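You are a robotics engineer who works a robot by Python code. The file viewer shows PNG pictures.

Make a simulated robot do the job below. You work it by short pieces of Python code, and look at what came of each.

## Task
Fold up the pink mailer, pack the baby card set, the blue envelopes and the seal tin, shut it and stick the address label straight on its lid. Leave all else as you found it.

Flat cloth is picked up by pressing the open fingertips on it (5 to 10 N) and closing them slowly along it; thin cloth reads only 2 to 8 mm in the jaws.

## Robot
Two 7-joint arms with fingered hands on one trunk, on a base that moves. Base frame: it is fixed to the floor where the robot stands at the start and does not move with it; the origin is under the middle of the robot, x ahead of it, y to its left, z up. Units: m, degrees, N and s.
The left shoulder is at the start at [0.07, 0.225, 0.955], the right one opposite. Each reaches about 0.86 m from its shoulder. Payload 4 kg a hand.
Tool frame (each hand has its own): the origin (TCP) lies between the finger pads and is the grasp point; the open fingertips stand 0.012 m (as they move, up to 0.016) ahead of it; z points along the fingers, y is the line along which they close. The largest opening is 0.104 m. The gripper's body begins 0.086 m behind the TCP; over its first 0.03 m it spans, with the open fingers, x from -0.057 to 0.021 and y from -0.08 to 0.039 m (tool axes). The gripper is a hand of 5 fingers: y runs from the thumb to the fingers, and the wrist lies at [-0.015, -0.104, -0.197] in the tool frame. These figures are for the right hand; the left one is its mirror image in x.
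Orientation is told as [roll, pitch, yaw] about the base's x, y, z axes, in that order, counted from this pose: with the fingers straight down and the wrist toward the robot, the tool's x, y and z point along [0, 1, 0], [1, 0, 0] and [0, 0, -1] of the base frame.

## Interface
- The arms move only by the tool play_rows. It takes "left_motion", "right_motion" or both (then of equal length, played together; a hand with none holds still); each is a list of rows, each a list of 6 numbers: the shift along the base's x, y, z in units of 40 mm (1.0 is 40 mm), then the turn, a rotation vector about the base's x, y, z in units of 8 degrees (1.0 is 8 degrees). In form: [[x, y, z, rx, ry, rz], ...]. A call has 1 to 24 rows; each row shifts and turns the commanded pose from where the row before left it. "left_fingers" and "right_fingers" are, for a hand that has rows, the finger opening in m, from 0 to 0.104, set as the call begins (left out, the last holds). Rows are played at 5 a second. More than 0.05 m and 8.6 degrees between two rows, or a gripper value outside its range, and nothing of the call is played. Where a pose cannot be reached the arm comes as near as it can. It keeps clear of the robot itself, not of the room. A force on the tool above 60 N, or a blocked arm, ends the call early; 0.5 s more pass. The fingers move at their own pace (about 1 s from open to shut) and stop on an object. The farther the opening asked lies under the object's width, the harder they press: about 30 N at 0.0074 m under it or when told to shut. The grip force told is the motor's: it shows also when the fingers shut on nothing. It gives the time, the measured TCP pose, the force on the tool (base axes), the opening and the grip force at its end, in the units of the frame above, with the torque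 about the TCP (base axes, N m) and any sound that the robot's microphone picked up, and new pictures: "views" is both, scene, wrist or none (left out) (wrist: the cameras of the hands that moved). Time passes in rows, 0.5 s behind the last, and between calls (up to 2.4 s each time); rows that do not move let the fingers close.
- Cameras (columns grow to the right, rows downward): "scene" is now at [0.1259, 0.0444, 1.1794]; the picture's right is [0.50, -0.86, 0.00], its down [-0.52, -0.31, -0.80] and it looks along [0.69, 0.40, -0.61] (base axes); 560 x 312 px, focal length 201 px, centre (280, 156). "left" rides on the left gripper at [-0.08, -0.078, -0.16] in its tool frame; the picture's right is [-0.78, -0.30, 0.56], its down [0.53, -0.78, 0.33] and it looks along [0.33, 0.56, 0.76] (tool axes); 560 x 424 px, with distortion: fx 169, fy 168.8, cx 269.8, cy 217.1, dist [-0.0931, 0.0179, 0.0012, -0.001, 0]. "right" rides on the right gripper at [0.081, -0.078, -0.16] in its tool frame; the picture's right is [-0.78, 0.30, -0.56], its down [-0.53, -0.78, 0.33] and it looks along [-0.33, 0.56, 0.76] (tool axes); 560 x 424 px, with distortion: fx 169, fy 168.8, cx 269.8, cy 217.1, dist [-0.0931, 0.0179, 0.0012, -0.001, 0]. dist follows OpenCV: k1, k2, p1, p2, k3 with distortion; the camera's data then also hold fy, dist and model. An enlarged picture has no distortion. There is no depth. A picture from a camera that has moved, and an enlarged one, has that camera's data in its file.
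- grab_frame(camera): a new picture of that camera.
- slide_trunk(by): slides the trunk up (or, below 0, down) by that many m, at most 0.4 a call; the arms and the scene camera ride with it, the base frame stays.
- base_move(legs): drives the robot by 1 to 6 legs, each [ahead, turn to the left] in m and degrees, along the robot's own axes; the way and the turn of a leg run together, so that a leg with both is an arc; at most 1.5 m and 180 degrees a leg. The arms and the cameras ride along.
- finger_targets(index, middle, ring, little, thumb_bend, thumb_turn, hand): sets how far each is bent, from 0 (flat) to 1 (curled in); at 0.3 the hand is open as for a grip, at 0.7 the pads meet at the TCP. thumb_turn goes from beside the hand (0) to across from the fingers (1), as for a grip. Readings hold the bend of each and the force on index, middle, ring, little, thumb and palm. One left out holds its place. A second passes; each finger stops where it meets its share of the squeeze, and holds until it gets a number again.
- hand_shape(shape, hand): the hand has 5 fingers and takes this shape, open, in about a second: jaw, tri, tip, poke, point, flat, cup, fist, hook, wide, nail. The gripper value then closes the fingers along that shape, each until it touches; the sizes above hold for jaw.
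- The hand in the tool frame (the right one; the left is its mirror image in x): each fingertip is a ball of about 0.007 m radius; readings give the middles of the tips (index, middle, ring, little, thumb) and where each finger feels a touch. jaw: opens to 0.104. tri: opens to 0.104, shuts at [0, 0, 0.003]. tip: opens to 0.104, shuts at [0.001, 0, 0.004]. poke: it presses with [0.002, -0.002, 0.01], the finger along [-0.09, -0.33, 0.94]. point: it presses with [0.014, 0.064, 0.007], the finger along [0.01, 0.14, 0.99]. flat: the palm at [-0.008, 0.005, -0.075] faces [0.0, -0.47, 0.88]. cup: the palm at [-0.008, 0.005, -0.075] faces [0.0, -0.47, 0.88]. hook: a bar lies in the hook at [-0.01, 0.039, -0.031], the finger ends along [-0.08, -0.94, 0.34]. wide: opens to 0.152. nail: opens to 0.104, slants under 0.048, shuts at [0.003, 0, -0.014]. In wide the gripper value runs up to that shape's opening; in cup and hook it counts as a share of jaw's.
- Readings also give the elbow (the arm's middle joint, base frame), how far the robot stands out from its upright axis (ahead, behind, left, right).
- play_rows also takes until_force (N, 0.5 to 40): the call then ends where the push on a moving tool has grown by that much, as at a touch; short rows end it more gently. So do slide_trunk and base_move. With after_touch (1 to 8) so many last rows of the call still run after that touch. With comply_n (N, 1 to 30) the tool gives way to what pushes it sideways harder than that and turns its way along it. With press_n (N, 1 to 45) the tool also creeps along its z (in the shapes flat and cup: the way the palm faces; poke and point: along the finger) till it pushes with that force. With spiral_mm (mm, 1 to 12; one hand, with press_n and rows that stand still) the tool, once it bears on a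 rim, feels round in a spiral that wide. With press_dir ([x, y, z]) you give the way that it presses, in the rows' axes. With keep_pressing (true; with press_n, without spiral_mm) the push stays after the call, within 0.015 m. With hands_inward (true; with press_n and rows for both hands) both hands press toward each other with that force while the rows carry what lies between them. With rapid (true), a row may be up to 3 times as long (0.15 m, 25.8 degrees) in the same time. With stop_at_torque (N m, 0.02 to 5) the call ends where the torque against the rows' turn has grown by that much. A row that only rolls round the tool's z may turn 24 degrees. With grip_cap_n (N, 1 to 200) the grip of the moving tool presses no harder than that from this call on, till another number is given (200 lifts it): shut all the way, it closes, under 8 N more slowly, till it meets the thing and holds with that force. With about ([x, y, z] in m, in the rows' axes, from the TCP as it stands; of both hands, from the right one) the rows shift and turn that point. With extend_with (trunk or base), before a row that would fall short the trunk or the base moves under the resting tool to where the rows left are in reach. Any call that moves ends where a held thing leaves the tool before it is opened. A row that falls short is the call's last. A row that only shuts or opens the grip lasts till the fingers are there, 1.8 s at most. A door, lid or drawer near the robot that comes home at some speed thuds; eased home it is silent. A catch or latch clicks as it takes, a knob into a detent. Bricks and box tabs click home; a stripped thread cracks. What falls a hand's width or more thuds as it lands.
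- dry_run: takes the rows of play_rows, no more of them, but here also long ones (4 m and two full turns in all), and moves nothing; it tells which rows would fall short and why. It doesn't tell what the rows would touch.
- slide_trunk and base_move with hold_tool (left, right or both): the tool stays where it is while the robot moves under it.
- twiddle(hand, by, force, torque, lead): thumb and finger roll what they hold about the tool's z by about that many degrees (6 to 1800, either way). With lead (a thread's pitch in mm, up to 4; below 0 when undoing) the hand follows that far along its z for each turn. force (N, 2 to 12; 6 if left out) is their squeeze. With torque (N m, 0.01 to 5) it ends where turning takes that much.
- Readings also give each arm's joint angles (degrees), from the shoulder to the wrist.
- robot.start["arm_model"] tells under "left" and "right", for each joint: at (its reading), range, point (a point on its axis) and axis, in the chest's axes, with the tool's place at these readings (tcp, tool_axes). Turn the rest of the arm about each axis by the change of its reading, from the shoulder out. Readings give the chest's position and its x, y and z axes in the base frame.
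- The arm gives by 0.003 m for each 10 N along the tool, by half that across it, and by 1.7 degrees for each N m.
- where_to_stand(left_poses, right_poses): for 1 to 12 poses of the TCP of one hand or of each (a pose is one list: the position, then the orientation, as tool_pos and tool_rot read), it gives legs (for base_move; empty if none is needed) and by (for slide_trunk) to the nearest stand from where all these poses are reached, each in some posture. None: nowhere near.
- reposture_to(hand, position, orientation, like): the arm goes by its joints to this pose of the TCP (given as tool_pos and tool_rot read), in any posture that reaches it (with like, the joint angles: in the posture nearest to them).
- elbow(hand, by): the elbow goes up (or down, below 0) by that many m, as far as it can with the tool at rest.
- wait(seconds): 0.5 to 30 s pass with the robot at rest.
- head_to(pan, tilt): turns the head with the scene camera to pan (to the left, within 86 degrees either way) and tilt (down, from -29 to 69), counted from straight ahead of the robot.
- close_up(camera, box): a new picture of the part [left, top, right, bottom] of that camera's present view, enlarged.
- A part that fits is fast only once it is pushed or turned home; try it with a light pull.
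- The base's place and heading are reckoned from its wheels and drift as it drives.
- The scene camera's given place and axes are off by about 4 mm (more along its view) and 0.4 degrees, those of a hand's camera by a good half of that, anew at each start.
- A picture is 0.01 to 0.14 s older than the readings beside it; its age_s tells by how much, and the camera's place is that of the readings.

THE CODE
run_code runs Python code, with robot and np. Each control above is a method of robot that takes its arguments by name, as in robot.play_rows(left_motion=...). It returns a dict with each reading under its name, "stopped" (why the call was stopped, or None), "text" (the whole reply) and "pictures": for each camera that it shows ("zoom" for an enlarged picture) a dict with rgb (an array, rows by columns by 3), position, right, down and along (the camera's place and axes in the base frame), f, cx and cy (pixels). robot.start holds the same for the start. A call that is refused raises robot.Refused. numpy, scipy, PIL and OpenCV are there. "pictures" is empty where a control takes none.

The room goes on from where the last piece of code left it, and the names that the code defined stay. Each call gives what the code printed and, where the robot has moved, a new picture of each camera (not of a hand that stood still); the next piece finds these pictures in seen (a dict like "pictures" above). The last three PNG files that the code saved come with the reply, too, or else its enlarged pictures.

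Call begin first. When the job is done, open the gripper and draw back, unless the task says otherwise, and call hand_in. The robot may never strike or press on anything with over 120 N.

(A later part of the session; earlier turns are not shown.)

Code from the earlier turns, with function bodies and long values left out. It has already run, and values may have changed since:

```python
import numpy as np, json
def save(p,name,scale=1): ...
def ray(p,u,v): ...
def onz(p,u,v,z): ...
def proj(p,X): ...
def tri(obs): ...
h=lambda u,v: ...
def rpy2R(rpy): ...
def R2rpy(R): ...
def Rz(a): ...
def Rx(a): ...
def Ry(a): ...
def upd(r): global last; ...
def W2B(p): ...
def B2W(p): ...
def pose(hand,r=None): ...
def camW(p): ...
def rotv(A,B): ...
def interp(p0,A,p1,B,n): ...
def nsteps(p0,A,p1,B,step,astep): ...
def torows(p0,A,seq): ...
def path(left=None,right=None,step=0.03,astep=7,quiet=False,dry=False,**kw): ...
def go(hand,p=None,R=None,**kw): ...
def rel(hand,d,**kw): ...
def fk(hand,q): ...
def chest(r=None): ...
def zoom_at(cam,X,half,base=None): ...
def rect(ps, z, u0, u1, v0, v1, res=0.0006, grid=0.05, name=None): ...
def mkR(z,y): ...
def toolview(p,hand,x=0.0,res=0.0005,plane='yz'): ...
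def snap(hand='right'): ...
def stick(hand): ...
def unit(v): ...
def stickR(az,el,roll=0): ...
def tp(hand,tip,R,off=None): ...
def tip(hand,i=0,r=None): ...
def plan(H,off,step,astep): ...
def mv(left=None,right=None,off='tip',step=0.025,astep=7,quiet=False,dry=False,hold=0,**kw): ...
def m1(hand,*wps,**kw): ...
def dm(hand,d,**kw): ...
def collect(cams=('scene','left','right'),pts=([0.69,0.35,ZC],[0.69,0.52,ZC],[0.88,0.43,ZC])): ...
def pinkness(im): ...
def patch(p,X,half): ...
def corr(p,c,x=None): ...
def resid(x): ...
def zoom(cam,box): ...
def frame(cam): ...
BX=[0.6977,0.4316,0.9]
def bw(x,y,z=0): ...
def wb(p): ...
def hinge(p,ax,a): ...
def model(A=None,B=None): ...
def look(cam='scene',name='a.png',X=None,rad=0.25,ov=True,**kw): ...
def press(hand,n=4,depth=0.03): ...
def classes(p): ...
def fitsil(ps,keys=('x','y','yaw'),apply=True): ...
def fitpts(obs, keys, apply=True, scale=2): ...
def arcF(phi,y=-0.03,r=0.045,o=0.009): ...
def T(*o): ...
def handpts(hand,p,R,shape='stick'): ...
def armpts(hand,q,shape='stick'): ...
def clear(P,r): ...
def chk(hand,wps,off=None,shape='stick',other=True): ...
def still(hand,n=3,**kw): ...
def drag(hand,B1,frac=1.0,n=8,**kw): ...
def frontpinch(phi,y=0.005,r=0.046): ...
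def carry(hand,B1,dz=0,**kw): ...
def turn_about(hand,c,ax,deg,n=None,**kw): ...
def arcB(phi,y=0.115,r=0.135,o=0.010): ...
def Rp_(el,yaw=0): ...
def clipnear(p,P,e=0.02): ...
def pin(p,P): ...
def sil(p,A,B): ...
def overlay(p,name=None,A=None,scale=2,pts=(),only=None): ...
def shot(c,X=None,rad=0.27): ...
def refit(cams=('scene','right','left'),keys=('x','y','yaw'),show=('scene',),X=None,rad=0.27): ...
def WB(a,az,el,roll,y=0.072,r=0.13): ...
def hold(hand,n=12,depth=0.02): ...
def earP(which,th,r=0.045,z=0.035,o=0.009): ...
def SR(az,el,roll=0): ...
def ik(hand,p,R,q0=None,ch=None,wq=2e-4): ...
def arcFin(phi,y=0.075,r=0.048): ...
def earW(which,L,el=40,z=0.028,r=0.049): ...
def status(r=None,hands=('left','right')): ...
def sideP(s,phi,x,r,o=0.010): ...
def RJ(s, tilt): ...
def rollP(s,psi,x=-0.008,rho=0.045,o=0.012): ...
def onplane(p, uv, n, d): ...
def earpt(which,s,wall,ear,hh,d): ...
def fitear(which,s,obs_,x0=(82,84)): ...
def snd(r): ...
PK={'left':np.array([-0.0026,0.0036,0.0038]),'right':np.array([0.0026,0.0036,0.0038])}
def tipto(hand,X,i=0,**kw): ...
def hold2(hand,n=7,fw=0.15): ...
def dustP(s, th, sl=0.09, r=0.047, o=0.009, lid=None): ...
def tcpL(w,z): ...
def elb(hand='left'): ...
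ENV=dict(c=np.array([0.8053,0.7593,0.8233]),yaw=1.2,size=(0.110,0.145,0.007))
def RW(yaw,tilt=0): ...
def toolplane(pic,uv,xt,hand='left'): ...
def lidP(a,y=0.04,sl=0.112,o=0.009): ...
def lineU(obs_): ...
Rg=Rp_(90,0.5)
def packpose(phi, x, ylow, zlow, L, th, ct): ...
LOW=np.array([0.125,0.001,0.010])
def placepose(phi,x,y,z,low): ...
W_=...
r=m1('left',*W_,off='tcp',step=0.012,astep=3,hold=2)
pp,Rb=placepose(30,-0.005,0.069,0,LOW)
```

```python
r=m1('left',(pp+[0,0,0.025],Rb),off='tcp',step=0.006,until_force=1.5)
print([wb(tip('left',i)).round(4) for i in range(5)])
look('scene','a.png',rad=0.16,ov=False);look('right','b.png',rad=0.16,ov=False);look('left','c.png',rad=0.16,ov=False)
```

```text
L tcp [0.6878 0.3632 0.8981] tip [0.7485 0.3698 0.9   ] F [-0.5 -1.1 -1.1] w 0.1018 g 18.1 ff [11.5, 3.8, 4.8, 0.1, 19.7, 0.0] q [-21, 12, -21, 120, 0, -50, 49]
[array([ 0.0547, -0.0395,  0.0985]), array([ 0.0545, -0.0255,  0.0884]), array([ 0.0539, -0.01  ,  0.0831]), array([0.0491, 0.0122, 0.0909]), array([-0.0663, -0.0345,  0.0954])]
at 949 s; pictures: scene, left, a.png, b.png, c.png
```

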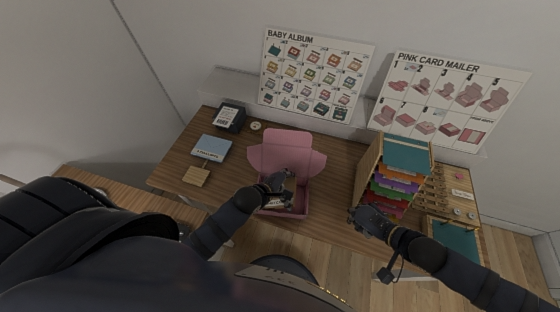

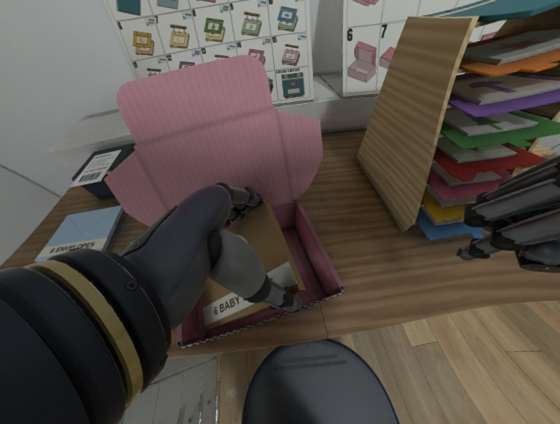

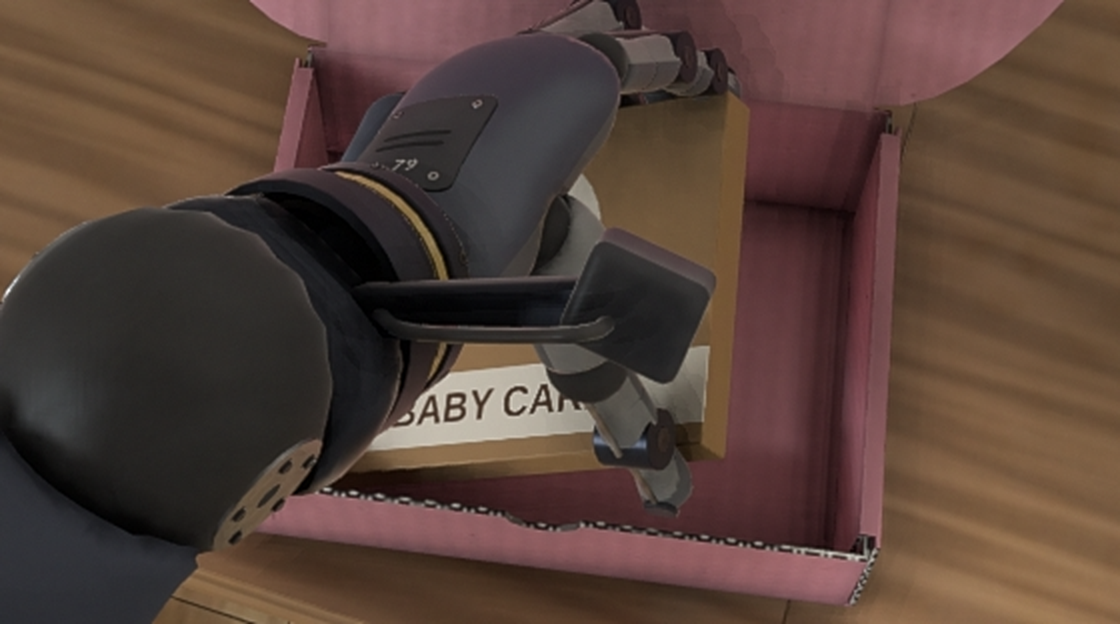

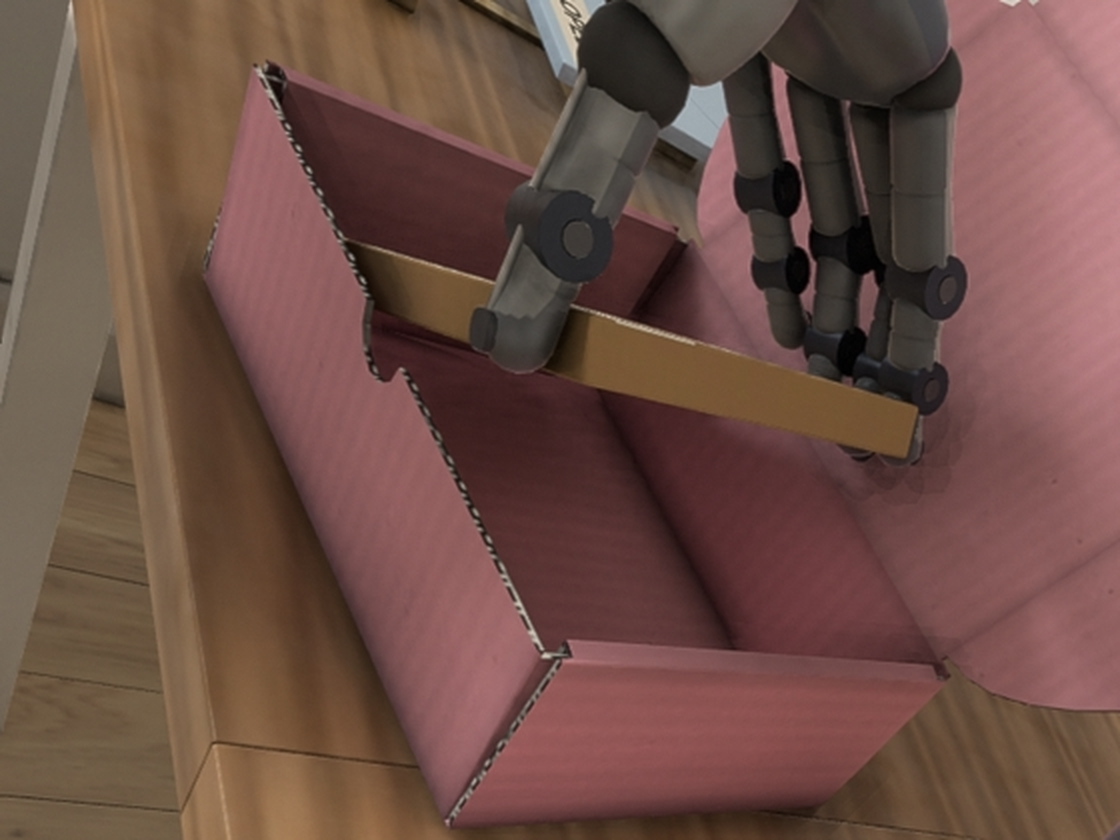

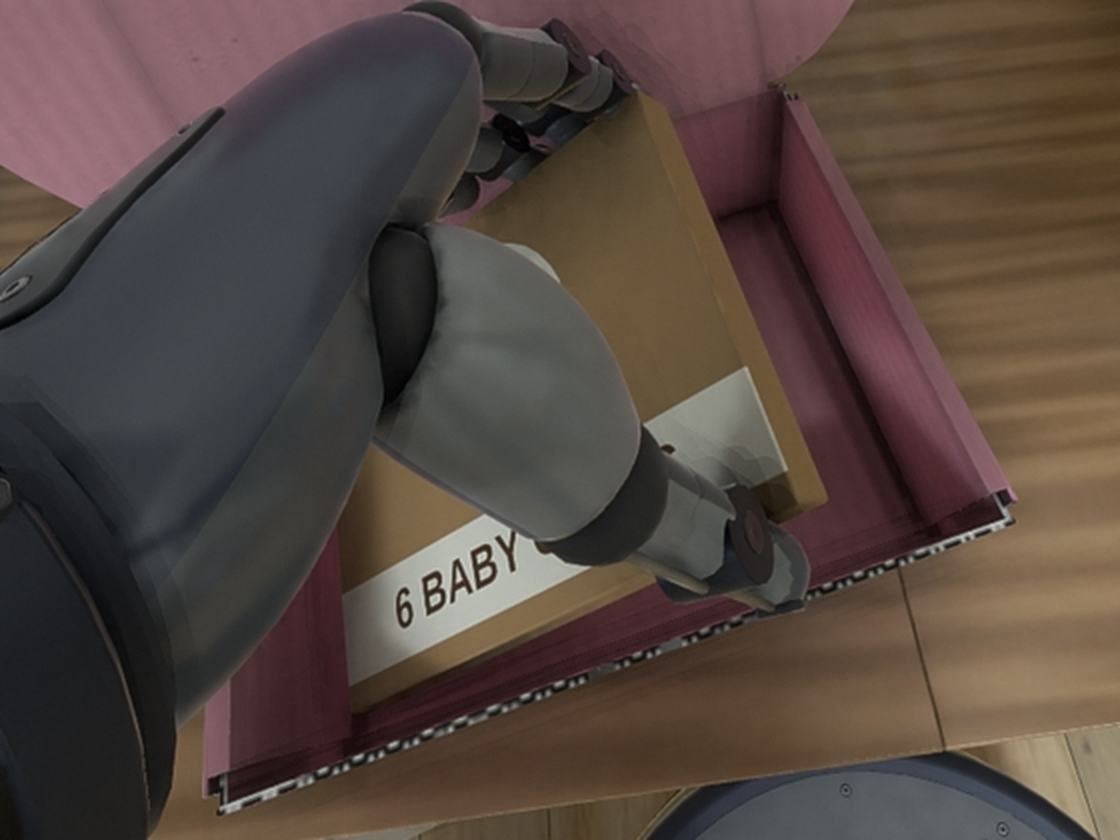

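```python
r=m1('left',(pp+[0,0,-0.001],Rb),off='tcp',step=0.003,until_force=1.2)
print([wb(tip('left',i)).round(4) for i in range(5)],snd(r))
p,R=pose('left');print(wb(p+R@LOW))
look('scene','a.png',rad=0.16,ov=False);look('right','b.png',rad=0.16,ov=False);look('left','c.png',rad=0.16,ov=False)
```

```text
L tcp [0.6873 0.3627 0.8719] tip [0.7468 0.3686 0.8736] F [0.1 1.  0.5] w 0.1018 g 18.2 ff [11.4, 3.8, 4.5, 0.0, 20.5, 0.0] q [-20, 12, -21, 115, -1, -46, 49]
  >> stopped in row 9 (left hand): the force on the tool changed by as much as was asked; the commanded pose now lies on the row's line, as far along as the tool got ["stopped in row 9 (left hand): the force on the tool changed by as much as was asked; the commanded pose now lies on the row's line, as far along as the tool got"]
[array([ 0.0528, -0.0403,  0.0721]), array([ 0.0539, -0.0258,  0.0622]), array([ 0.0533, -0.0103,  0.0568]), array([0.0485, 0.0118, 0.0647]), array([-0.0669, -0.0349,  0.0693])] []
[-0.0062  0.0694 -0.0004]
at 952 s; pictures: scene, left, a.png, b.png, c.png
```

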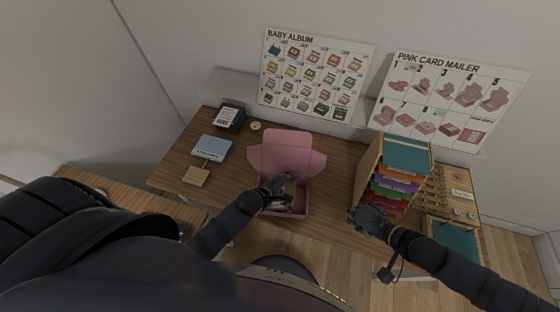

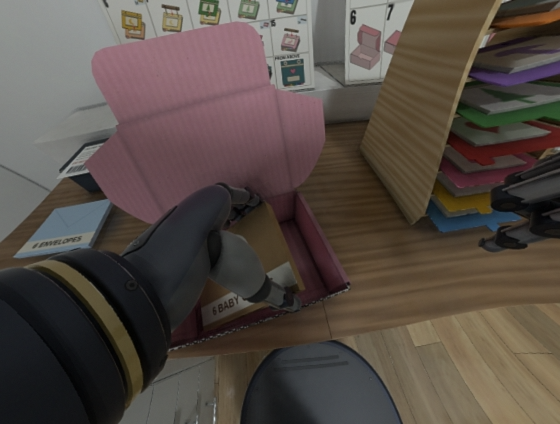

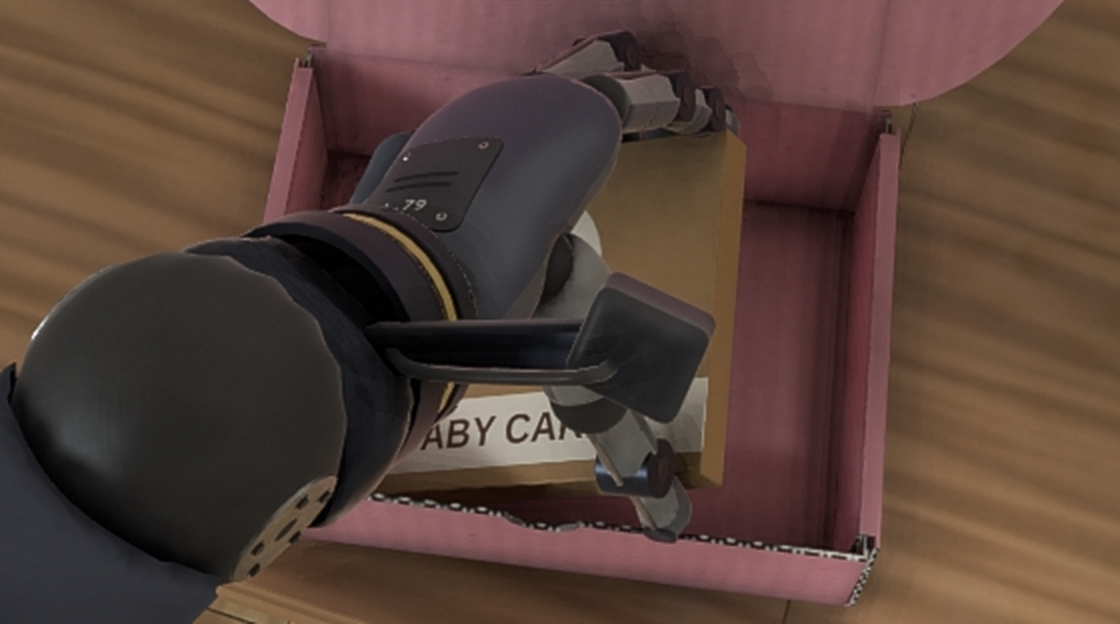

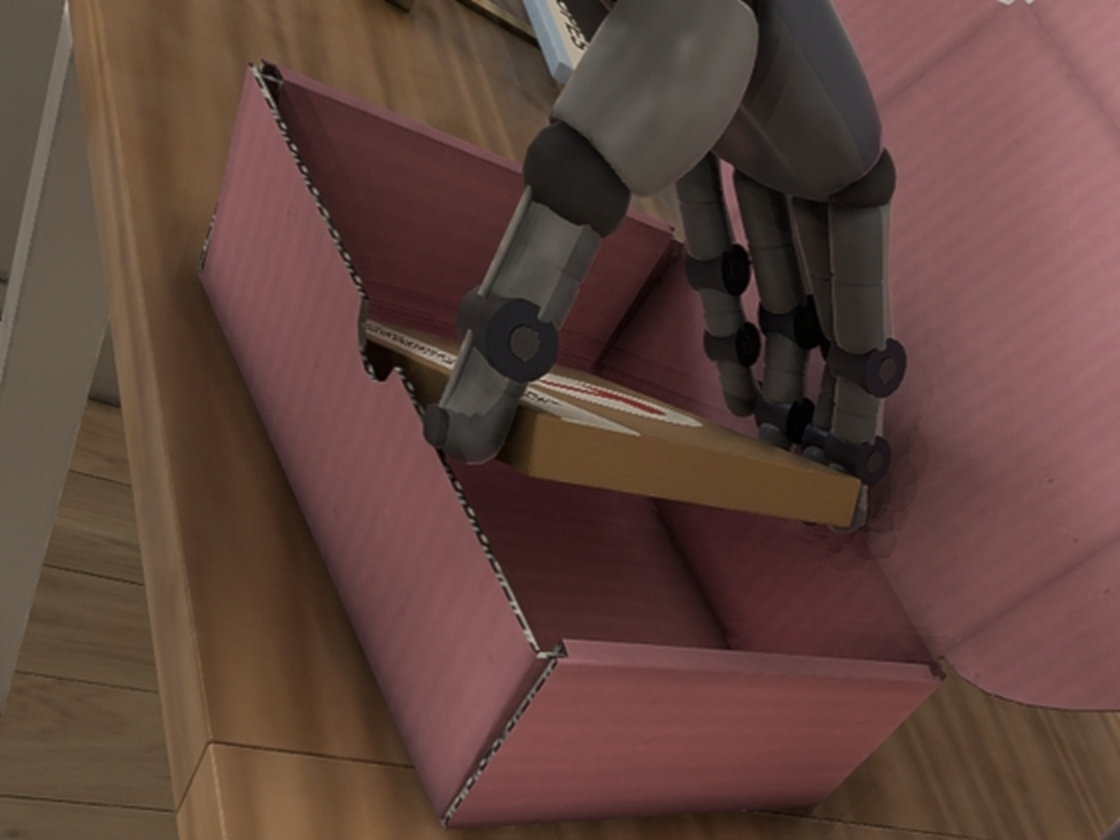

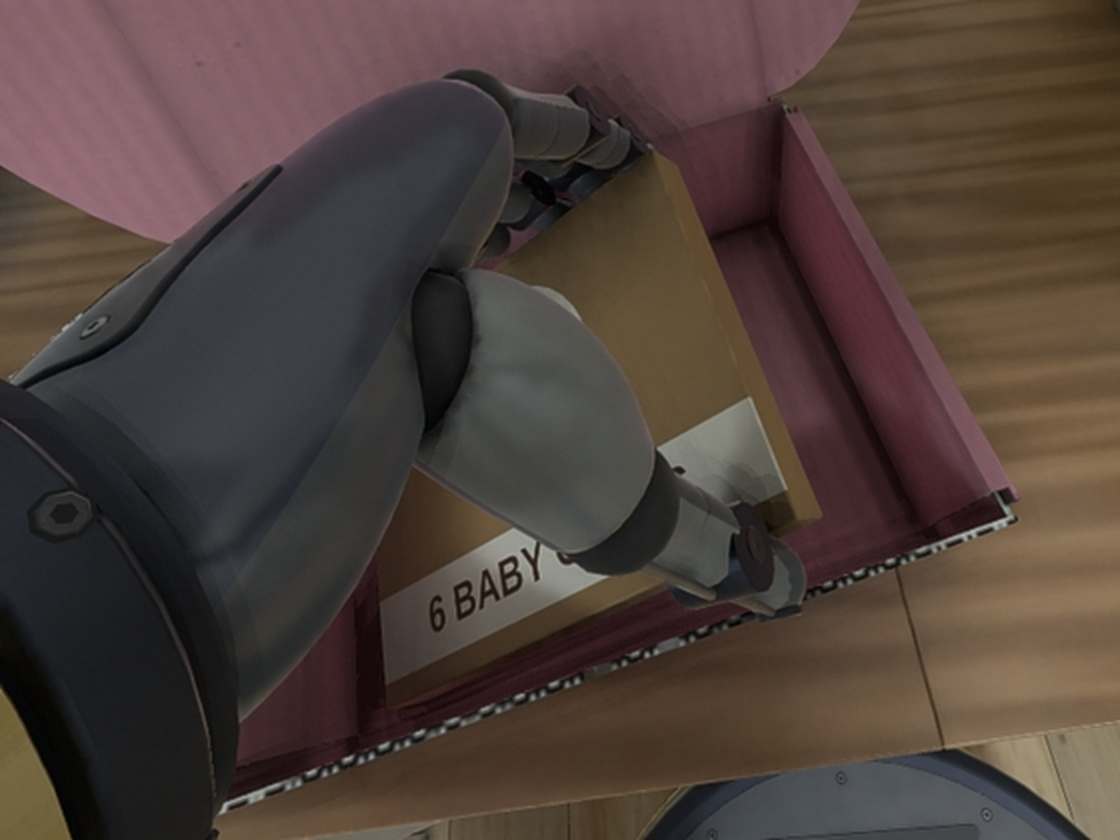

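```python
r=dm('left',[0,0,0.0015],step=0.002,quiet=True)
r=still('left',4,left_fingers=0.111);print(snd(r))
print([wb(tip('left',i)).round(4) for i in range(5)])
look('scene','a.png',rad=0.16,ov=False);look('right','b.png',rad=0.16,ov=False);look('left','c.png',rad=0.16,ov=False)
```

```text
L tcp [0.6879 0.3609 0.8731] tip [0.7499 0.3679 0.8755] F [-0.1  0.1 -0.1] w 0.1117 g 0.0 ff [0.0, 0.1, 0.1, 0.0, 0.1, 0.0] q [-21, 12, -21, 115, -1, -46, 49]
[]
[array([ 0.0557, -0.0417,  0.074 ]), array([ 0.0565, -0.0272,  0.0644]), array([ 0.056 , -0.0107,  0.059 ]), array([0.0518, 0.0115, 0.0683]), array([-0.0687, -0.0362,  0.0713])]
at 954 s; pictures: scene, left, a.png, b.png, c.png
```

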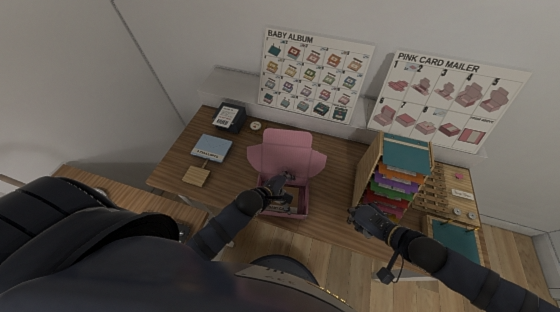

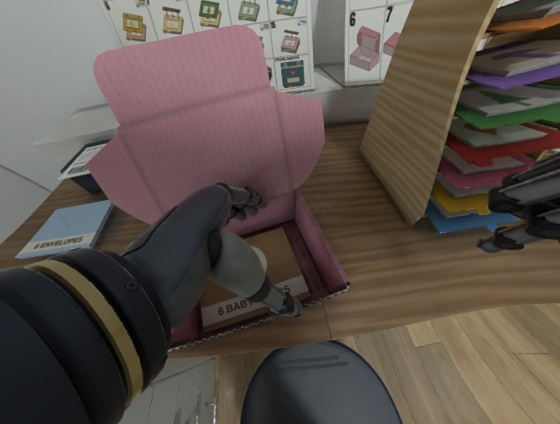

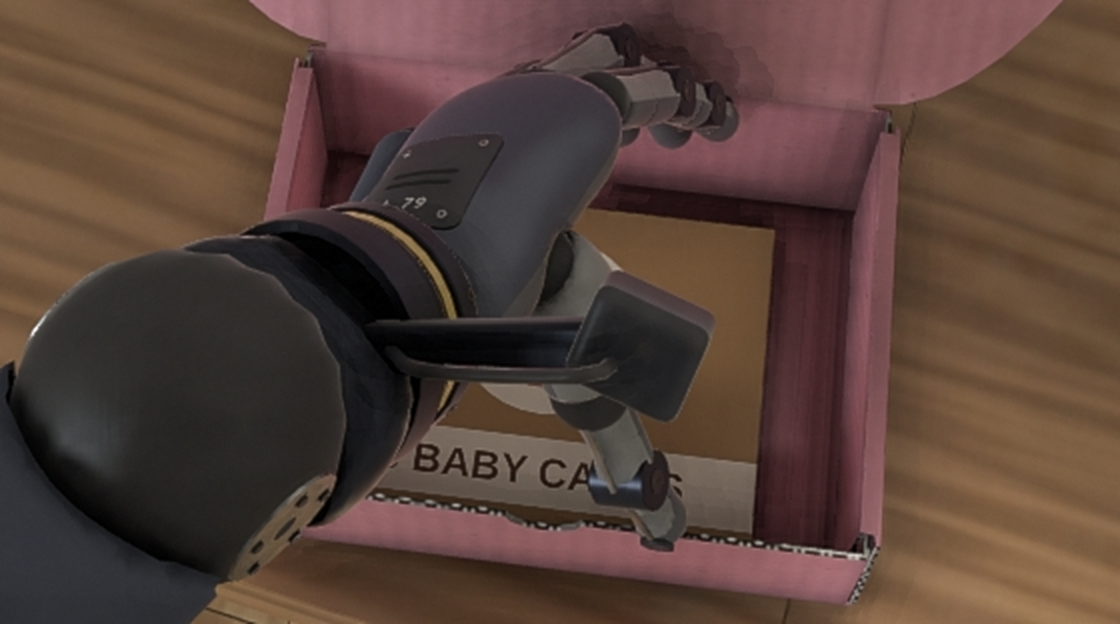

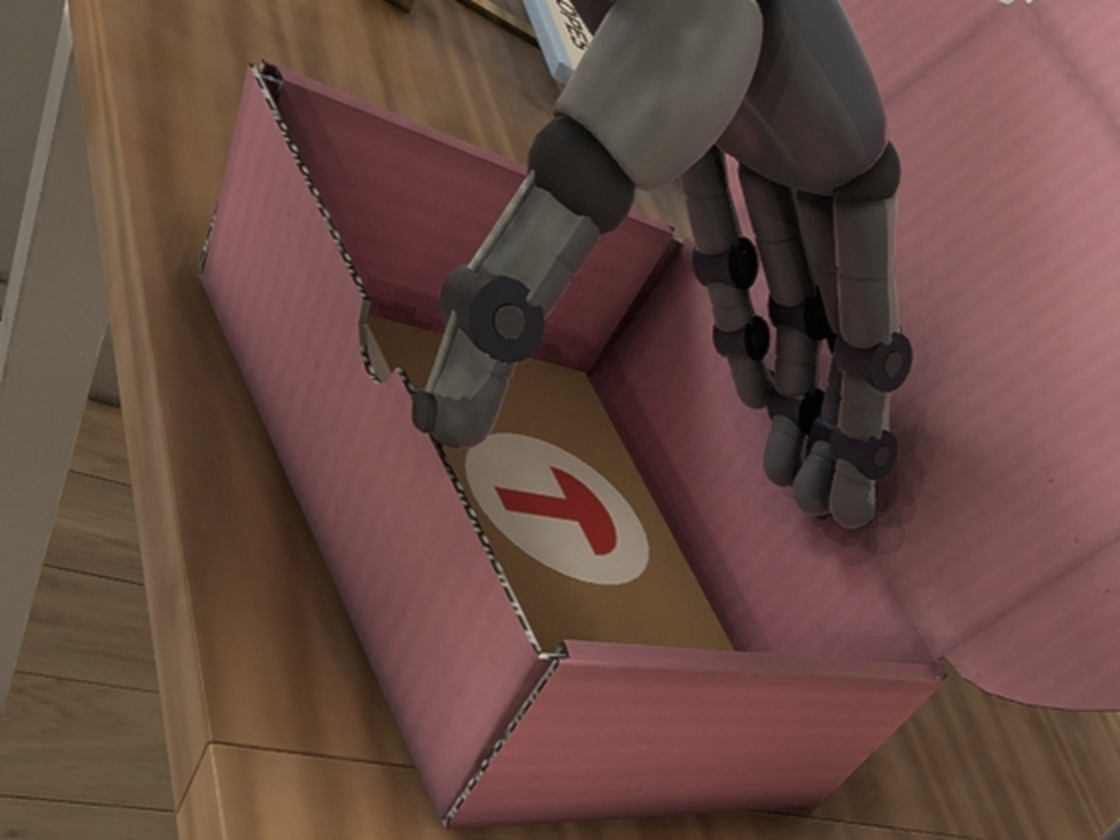

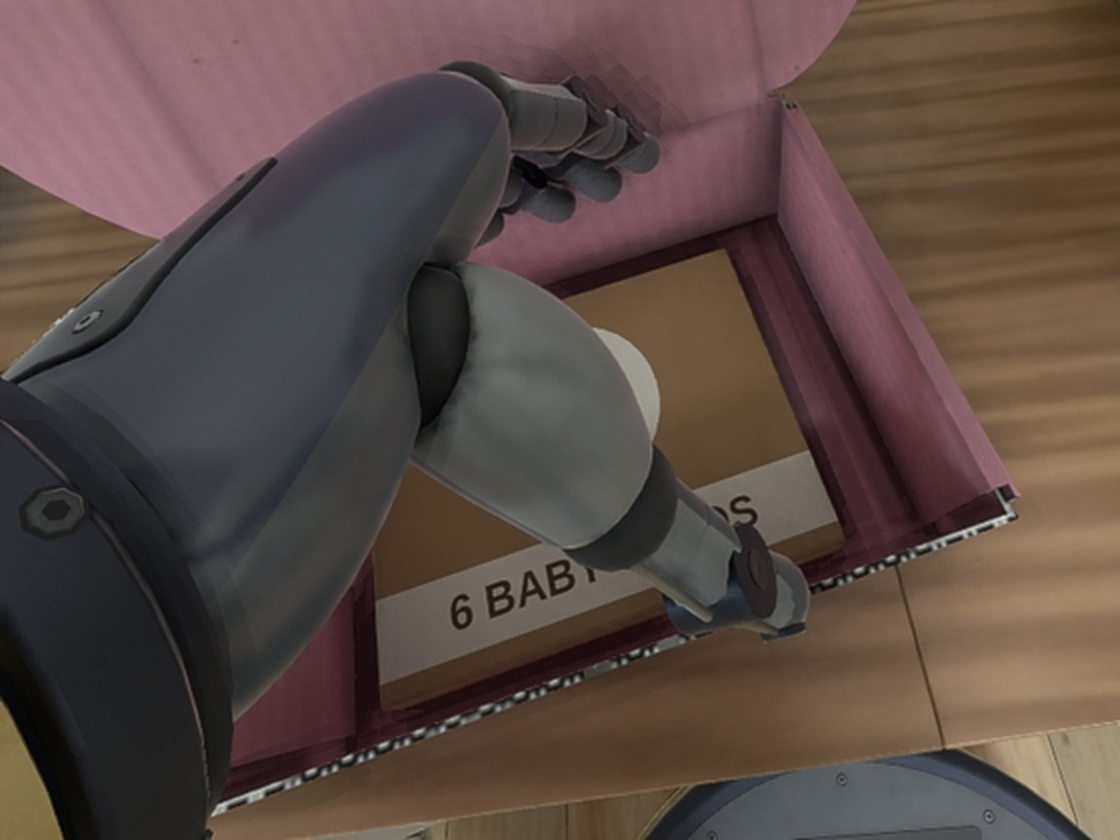

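```python
p,R=pose('left')
r=m1('left',(p+[0,0,0.06],R),off='tcp',step=0.012)
pL=look('left','c.png',rad=0.16,ov=False)
m1('left',(np.array([0.70,0.50,0.96]),Rp_(90,1.2)),(np.array([0.74,0.66,0.94]),Rp_(90,1.2)),off='tcp',dry=True)
chk('left',[(np.array([0.70,0.50,0.96]),Rp_(90,1.2)),(np.array([0.74,0.66,0.94]),Rp_(90,1.2)),(np.array([0.805,0.70,0.90]),Rp_(90,1.2)),(np.array([0.805,0.70,0.83]),Rp_(90,1.2))],off=np.zeros(3),shape='x')
```

```text
L tcp [0.6892 0.3634 0.9339] tip [0.7513 0.3704 0.9363] F [ 0.1  0.5 -0.6] w 0.1118 g 0.1 ff [0.0, 0.0, 0.0, 0.1, 0.0, 0.1] q [-20, 12, -21, 126, 0, -57, 48]
13 every row is in reach
left fingertips at the last pose, as now bent (base frame): [[1.033, 0.046, 0.939], [1.043, 0.059, 0.938], [1.053, 0.073, 0.942], [1.06, 0.087, 0.961], [0.934, 0.125, 0.94]]
[0.7  0.5  0.96] [-12, 27, -16, 132, 4, -79, 32] err 0.000 0.0 {} other 0.255
[0.74 0.66 0.94] [-17, 41, 6, 116, 30, -61, 18] err 0.000 0.0 {} other 0.391
[0.805 0.7   0.9  ] [-3, 40, 0, 96, 35, -55, 8] err 0.000 0.0 {} other 0.425
[0.805 0.7   0.83 ] [-2, 35, -4, 84, 33, -44, 4] err 0.000 0.0 {} other 0.417
at 955 s; pictures: scene, left, c.png
```

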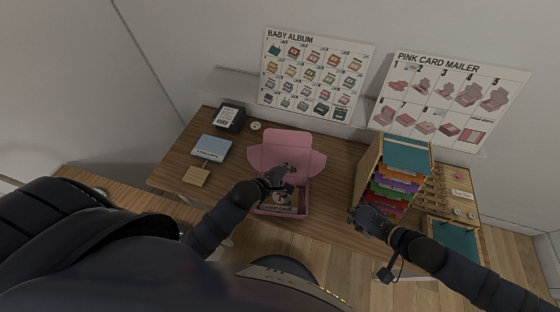

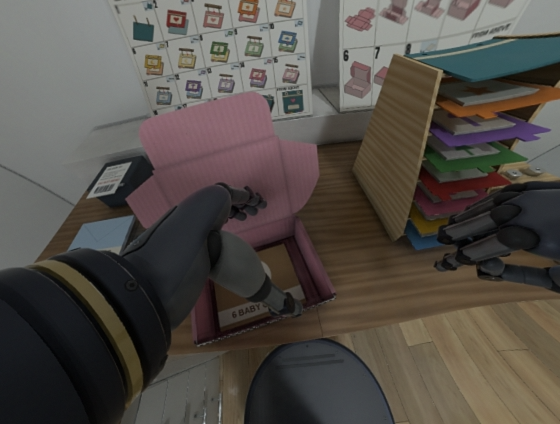

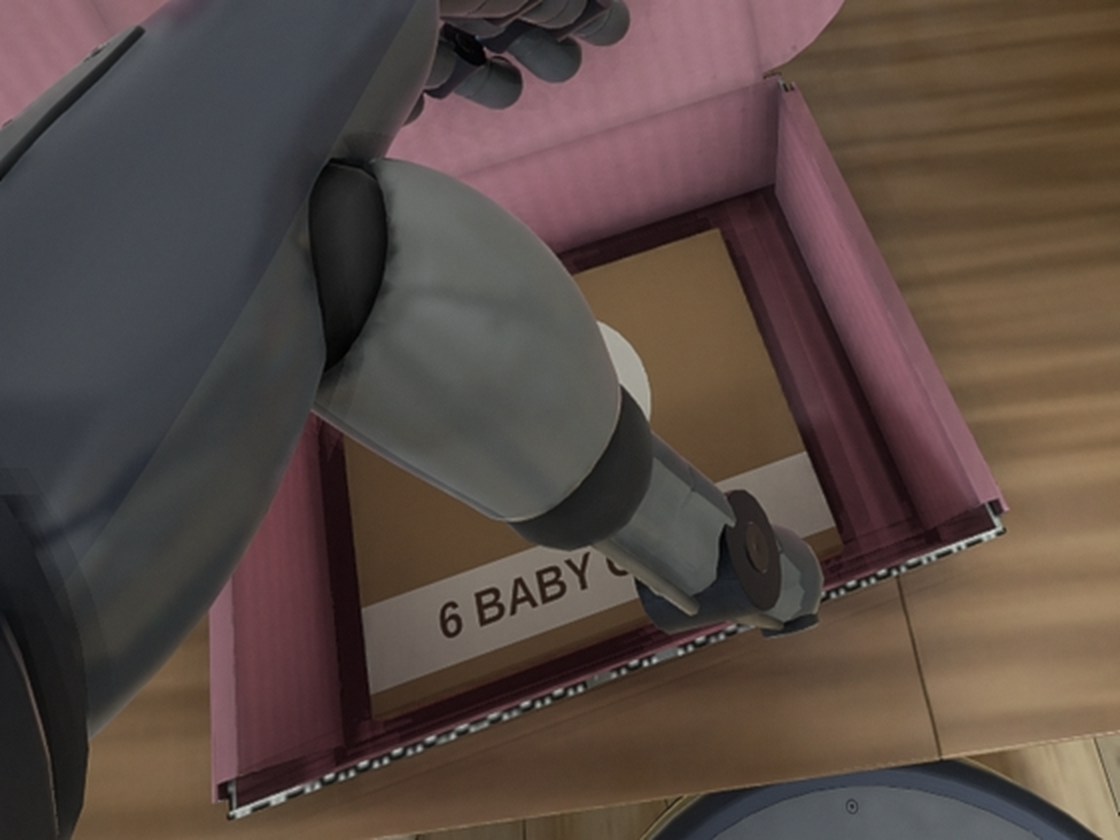

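```python
for uv in [(718,228),(370,714),(842,532)]: print(onplane(pL,uv,[0,0,1],0.014).round(4))
for uv in [(785,85),(1000,505),(225,800)]: print('rim',onplane(pL,uv,[0,0,1],0.0635).round(4))
W=[(np.array([0.665,0.44,0.94]),Rz(8)@Rx(-15)@Rp_(90,0)),(np.array([0.655,0.60,0.93]),Rp_(90,1.2)),(np.array([0.70,0.69,0.92]),Rp_(90,1.2)),(np.array([0.805,0.702,0.90]),Rp_(90,1.2))]
chk('left',W,off=np.zeros(3),shape='x')
m1('left',*W,off='tcp',dry=True)
```

```text
[ 0.0483 -0.0632  0.014 ]
[-0.0573  0.0772  0.014 ]
[-0.0551 -0.0644  0.014 ]
rim [ 0.0667 -0.0944  0.0635]
rim [-0.0658 -0.0962  0.0635]
rim [-0.0676  0.0938  0.0635]
[0.665 0.44  0.94 ] [-22, 21, -17, 133, 0, -67, 43] err 0.000 0.0 {} other 0.239
[0.655 0.6   0.93 ] [-33, 42, 1, 131, 15, -58, 34] err 0.000 0.0 {} other 0.340
[0.7  0.69 0.92] [-30, 52, 7, 116, 32, -47, 27] err 0.000 0.0 {} other 0.416
[0.805 0.702 0.9  ] [-3, 47, -7, 96, 37, -50, 15] err 0.000 0.0 {} other 0.427
21 every row is in reach
left fingertips at the last pose, as now bent (base frame): [[1.111, 0.041, 0.9], [1.121, 0.055, 0.898], [1.131, 0.069, 0.902], [1.138, 0.082, 0.921], [1.012, 0.12, 0.901]]
at 955 s; pictures: scene
```

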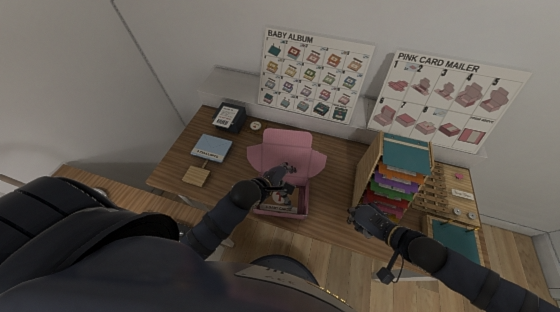

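```python
r=m1('left',*W[:3],off='tcp',step=0.03,left_fingers=0.125);print(elb('left'))
Xe=ENV['c']
p1=look('left','a.png',X=Xe,rad=0.12,ov=False)
p0=look('scene','b.png',X=Xe,rad=0.14,ov=False)
```

```text
L tcp [0.6991 0.69   0.921 ] tip [0.768  0.6847 0.9242] F [ 0.1  0.3 -0.6] w 0.1234 g 0.1 ff [0.1, 0.0, 0.0, 0.1, 0.0, 0.0] q [-31, 54, 5, 116, 32, -46, 29]
[0.305 0.792 1.188]
at 958 s; pictures: scene, left, a.png, b.png
```

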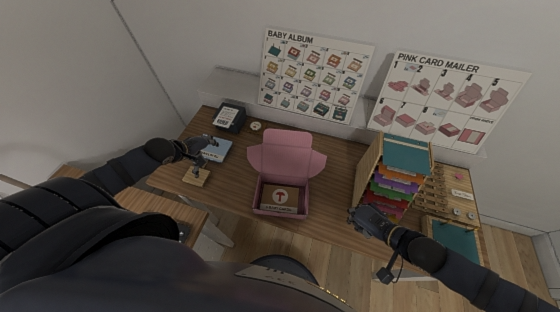

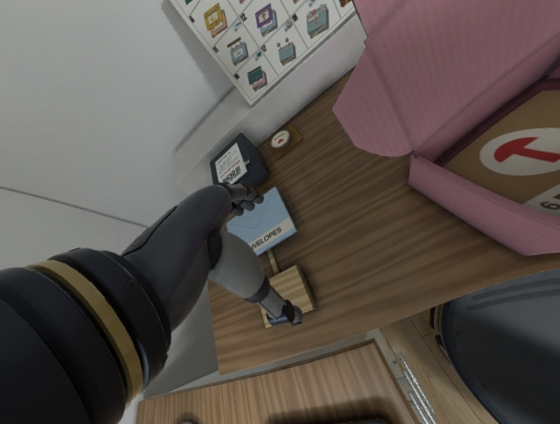

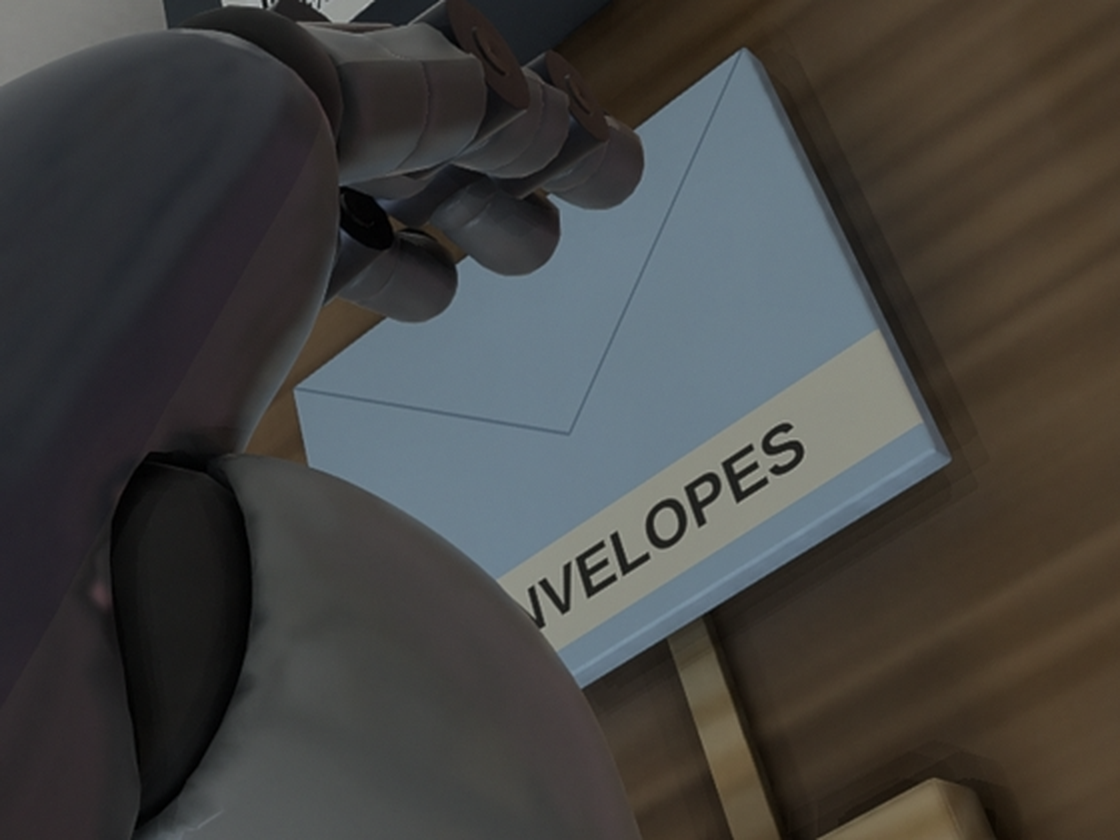

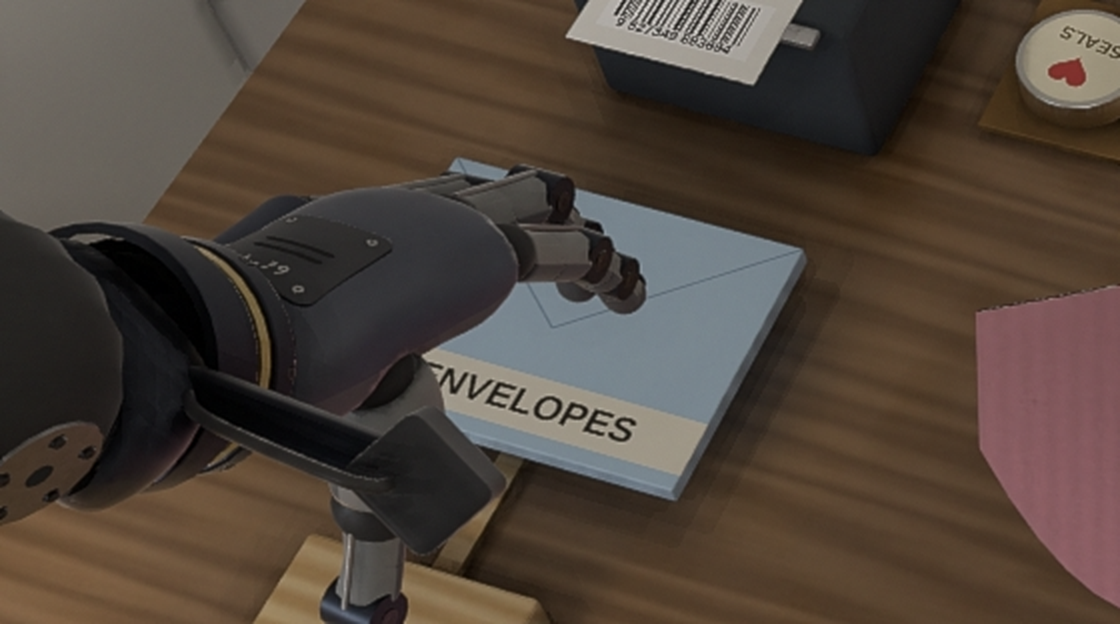

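```python
pl1=look('left','x.png',X=np.array([0.96,0.72,0.85]),rad=0.14,ov=False)
r=m1('left',(np.array([0.775,0.70,0.905]),Rp_(90,1.2)),off='tcp',step=0.02)
p2=look('left','a.png',X=Xe,rad=0.12,ov=False)
pl2=look('left','b.png',X=np.array([0.96,0.72,0.85]),rad=0.12,ov=False)
save(pl1,'c.png',2)
```

```text
L tcp [0.7749 0.7002 0.9075] tip [0.8438 0.6956 0.911 ] F [-1.3 -0.3  0. ] w 0.1234 g 0.0 ff [0.0, 0.0, 0.0, 0.0, 0.0, 0.1] q [-9, 52, -7, 102, 36, -47, 23]
at 960 s; pictures: scene, left, a.png, b.png, c.png
```

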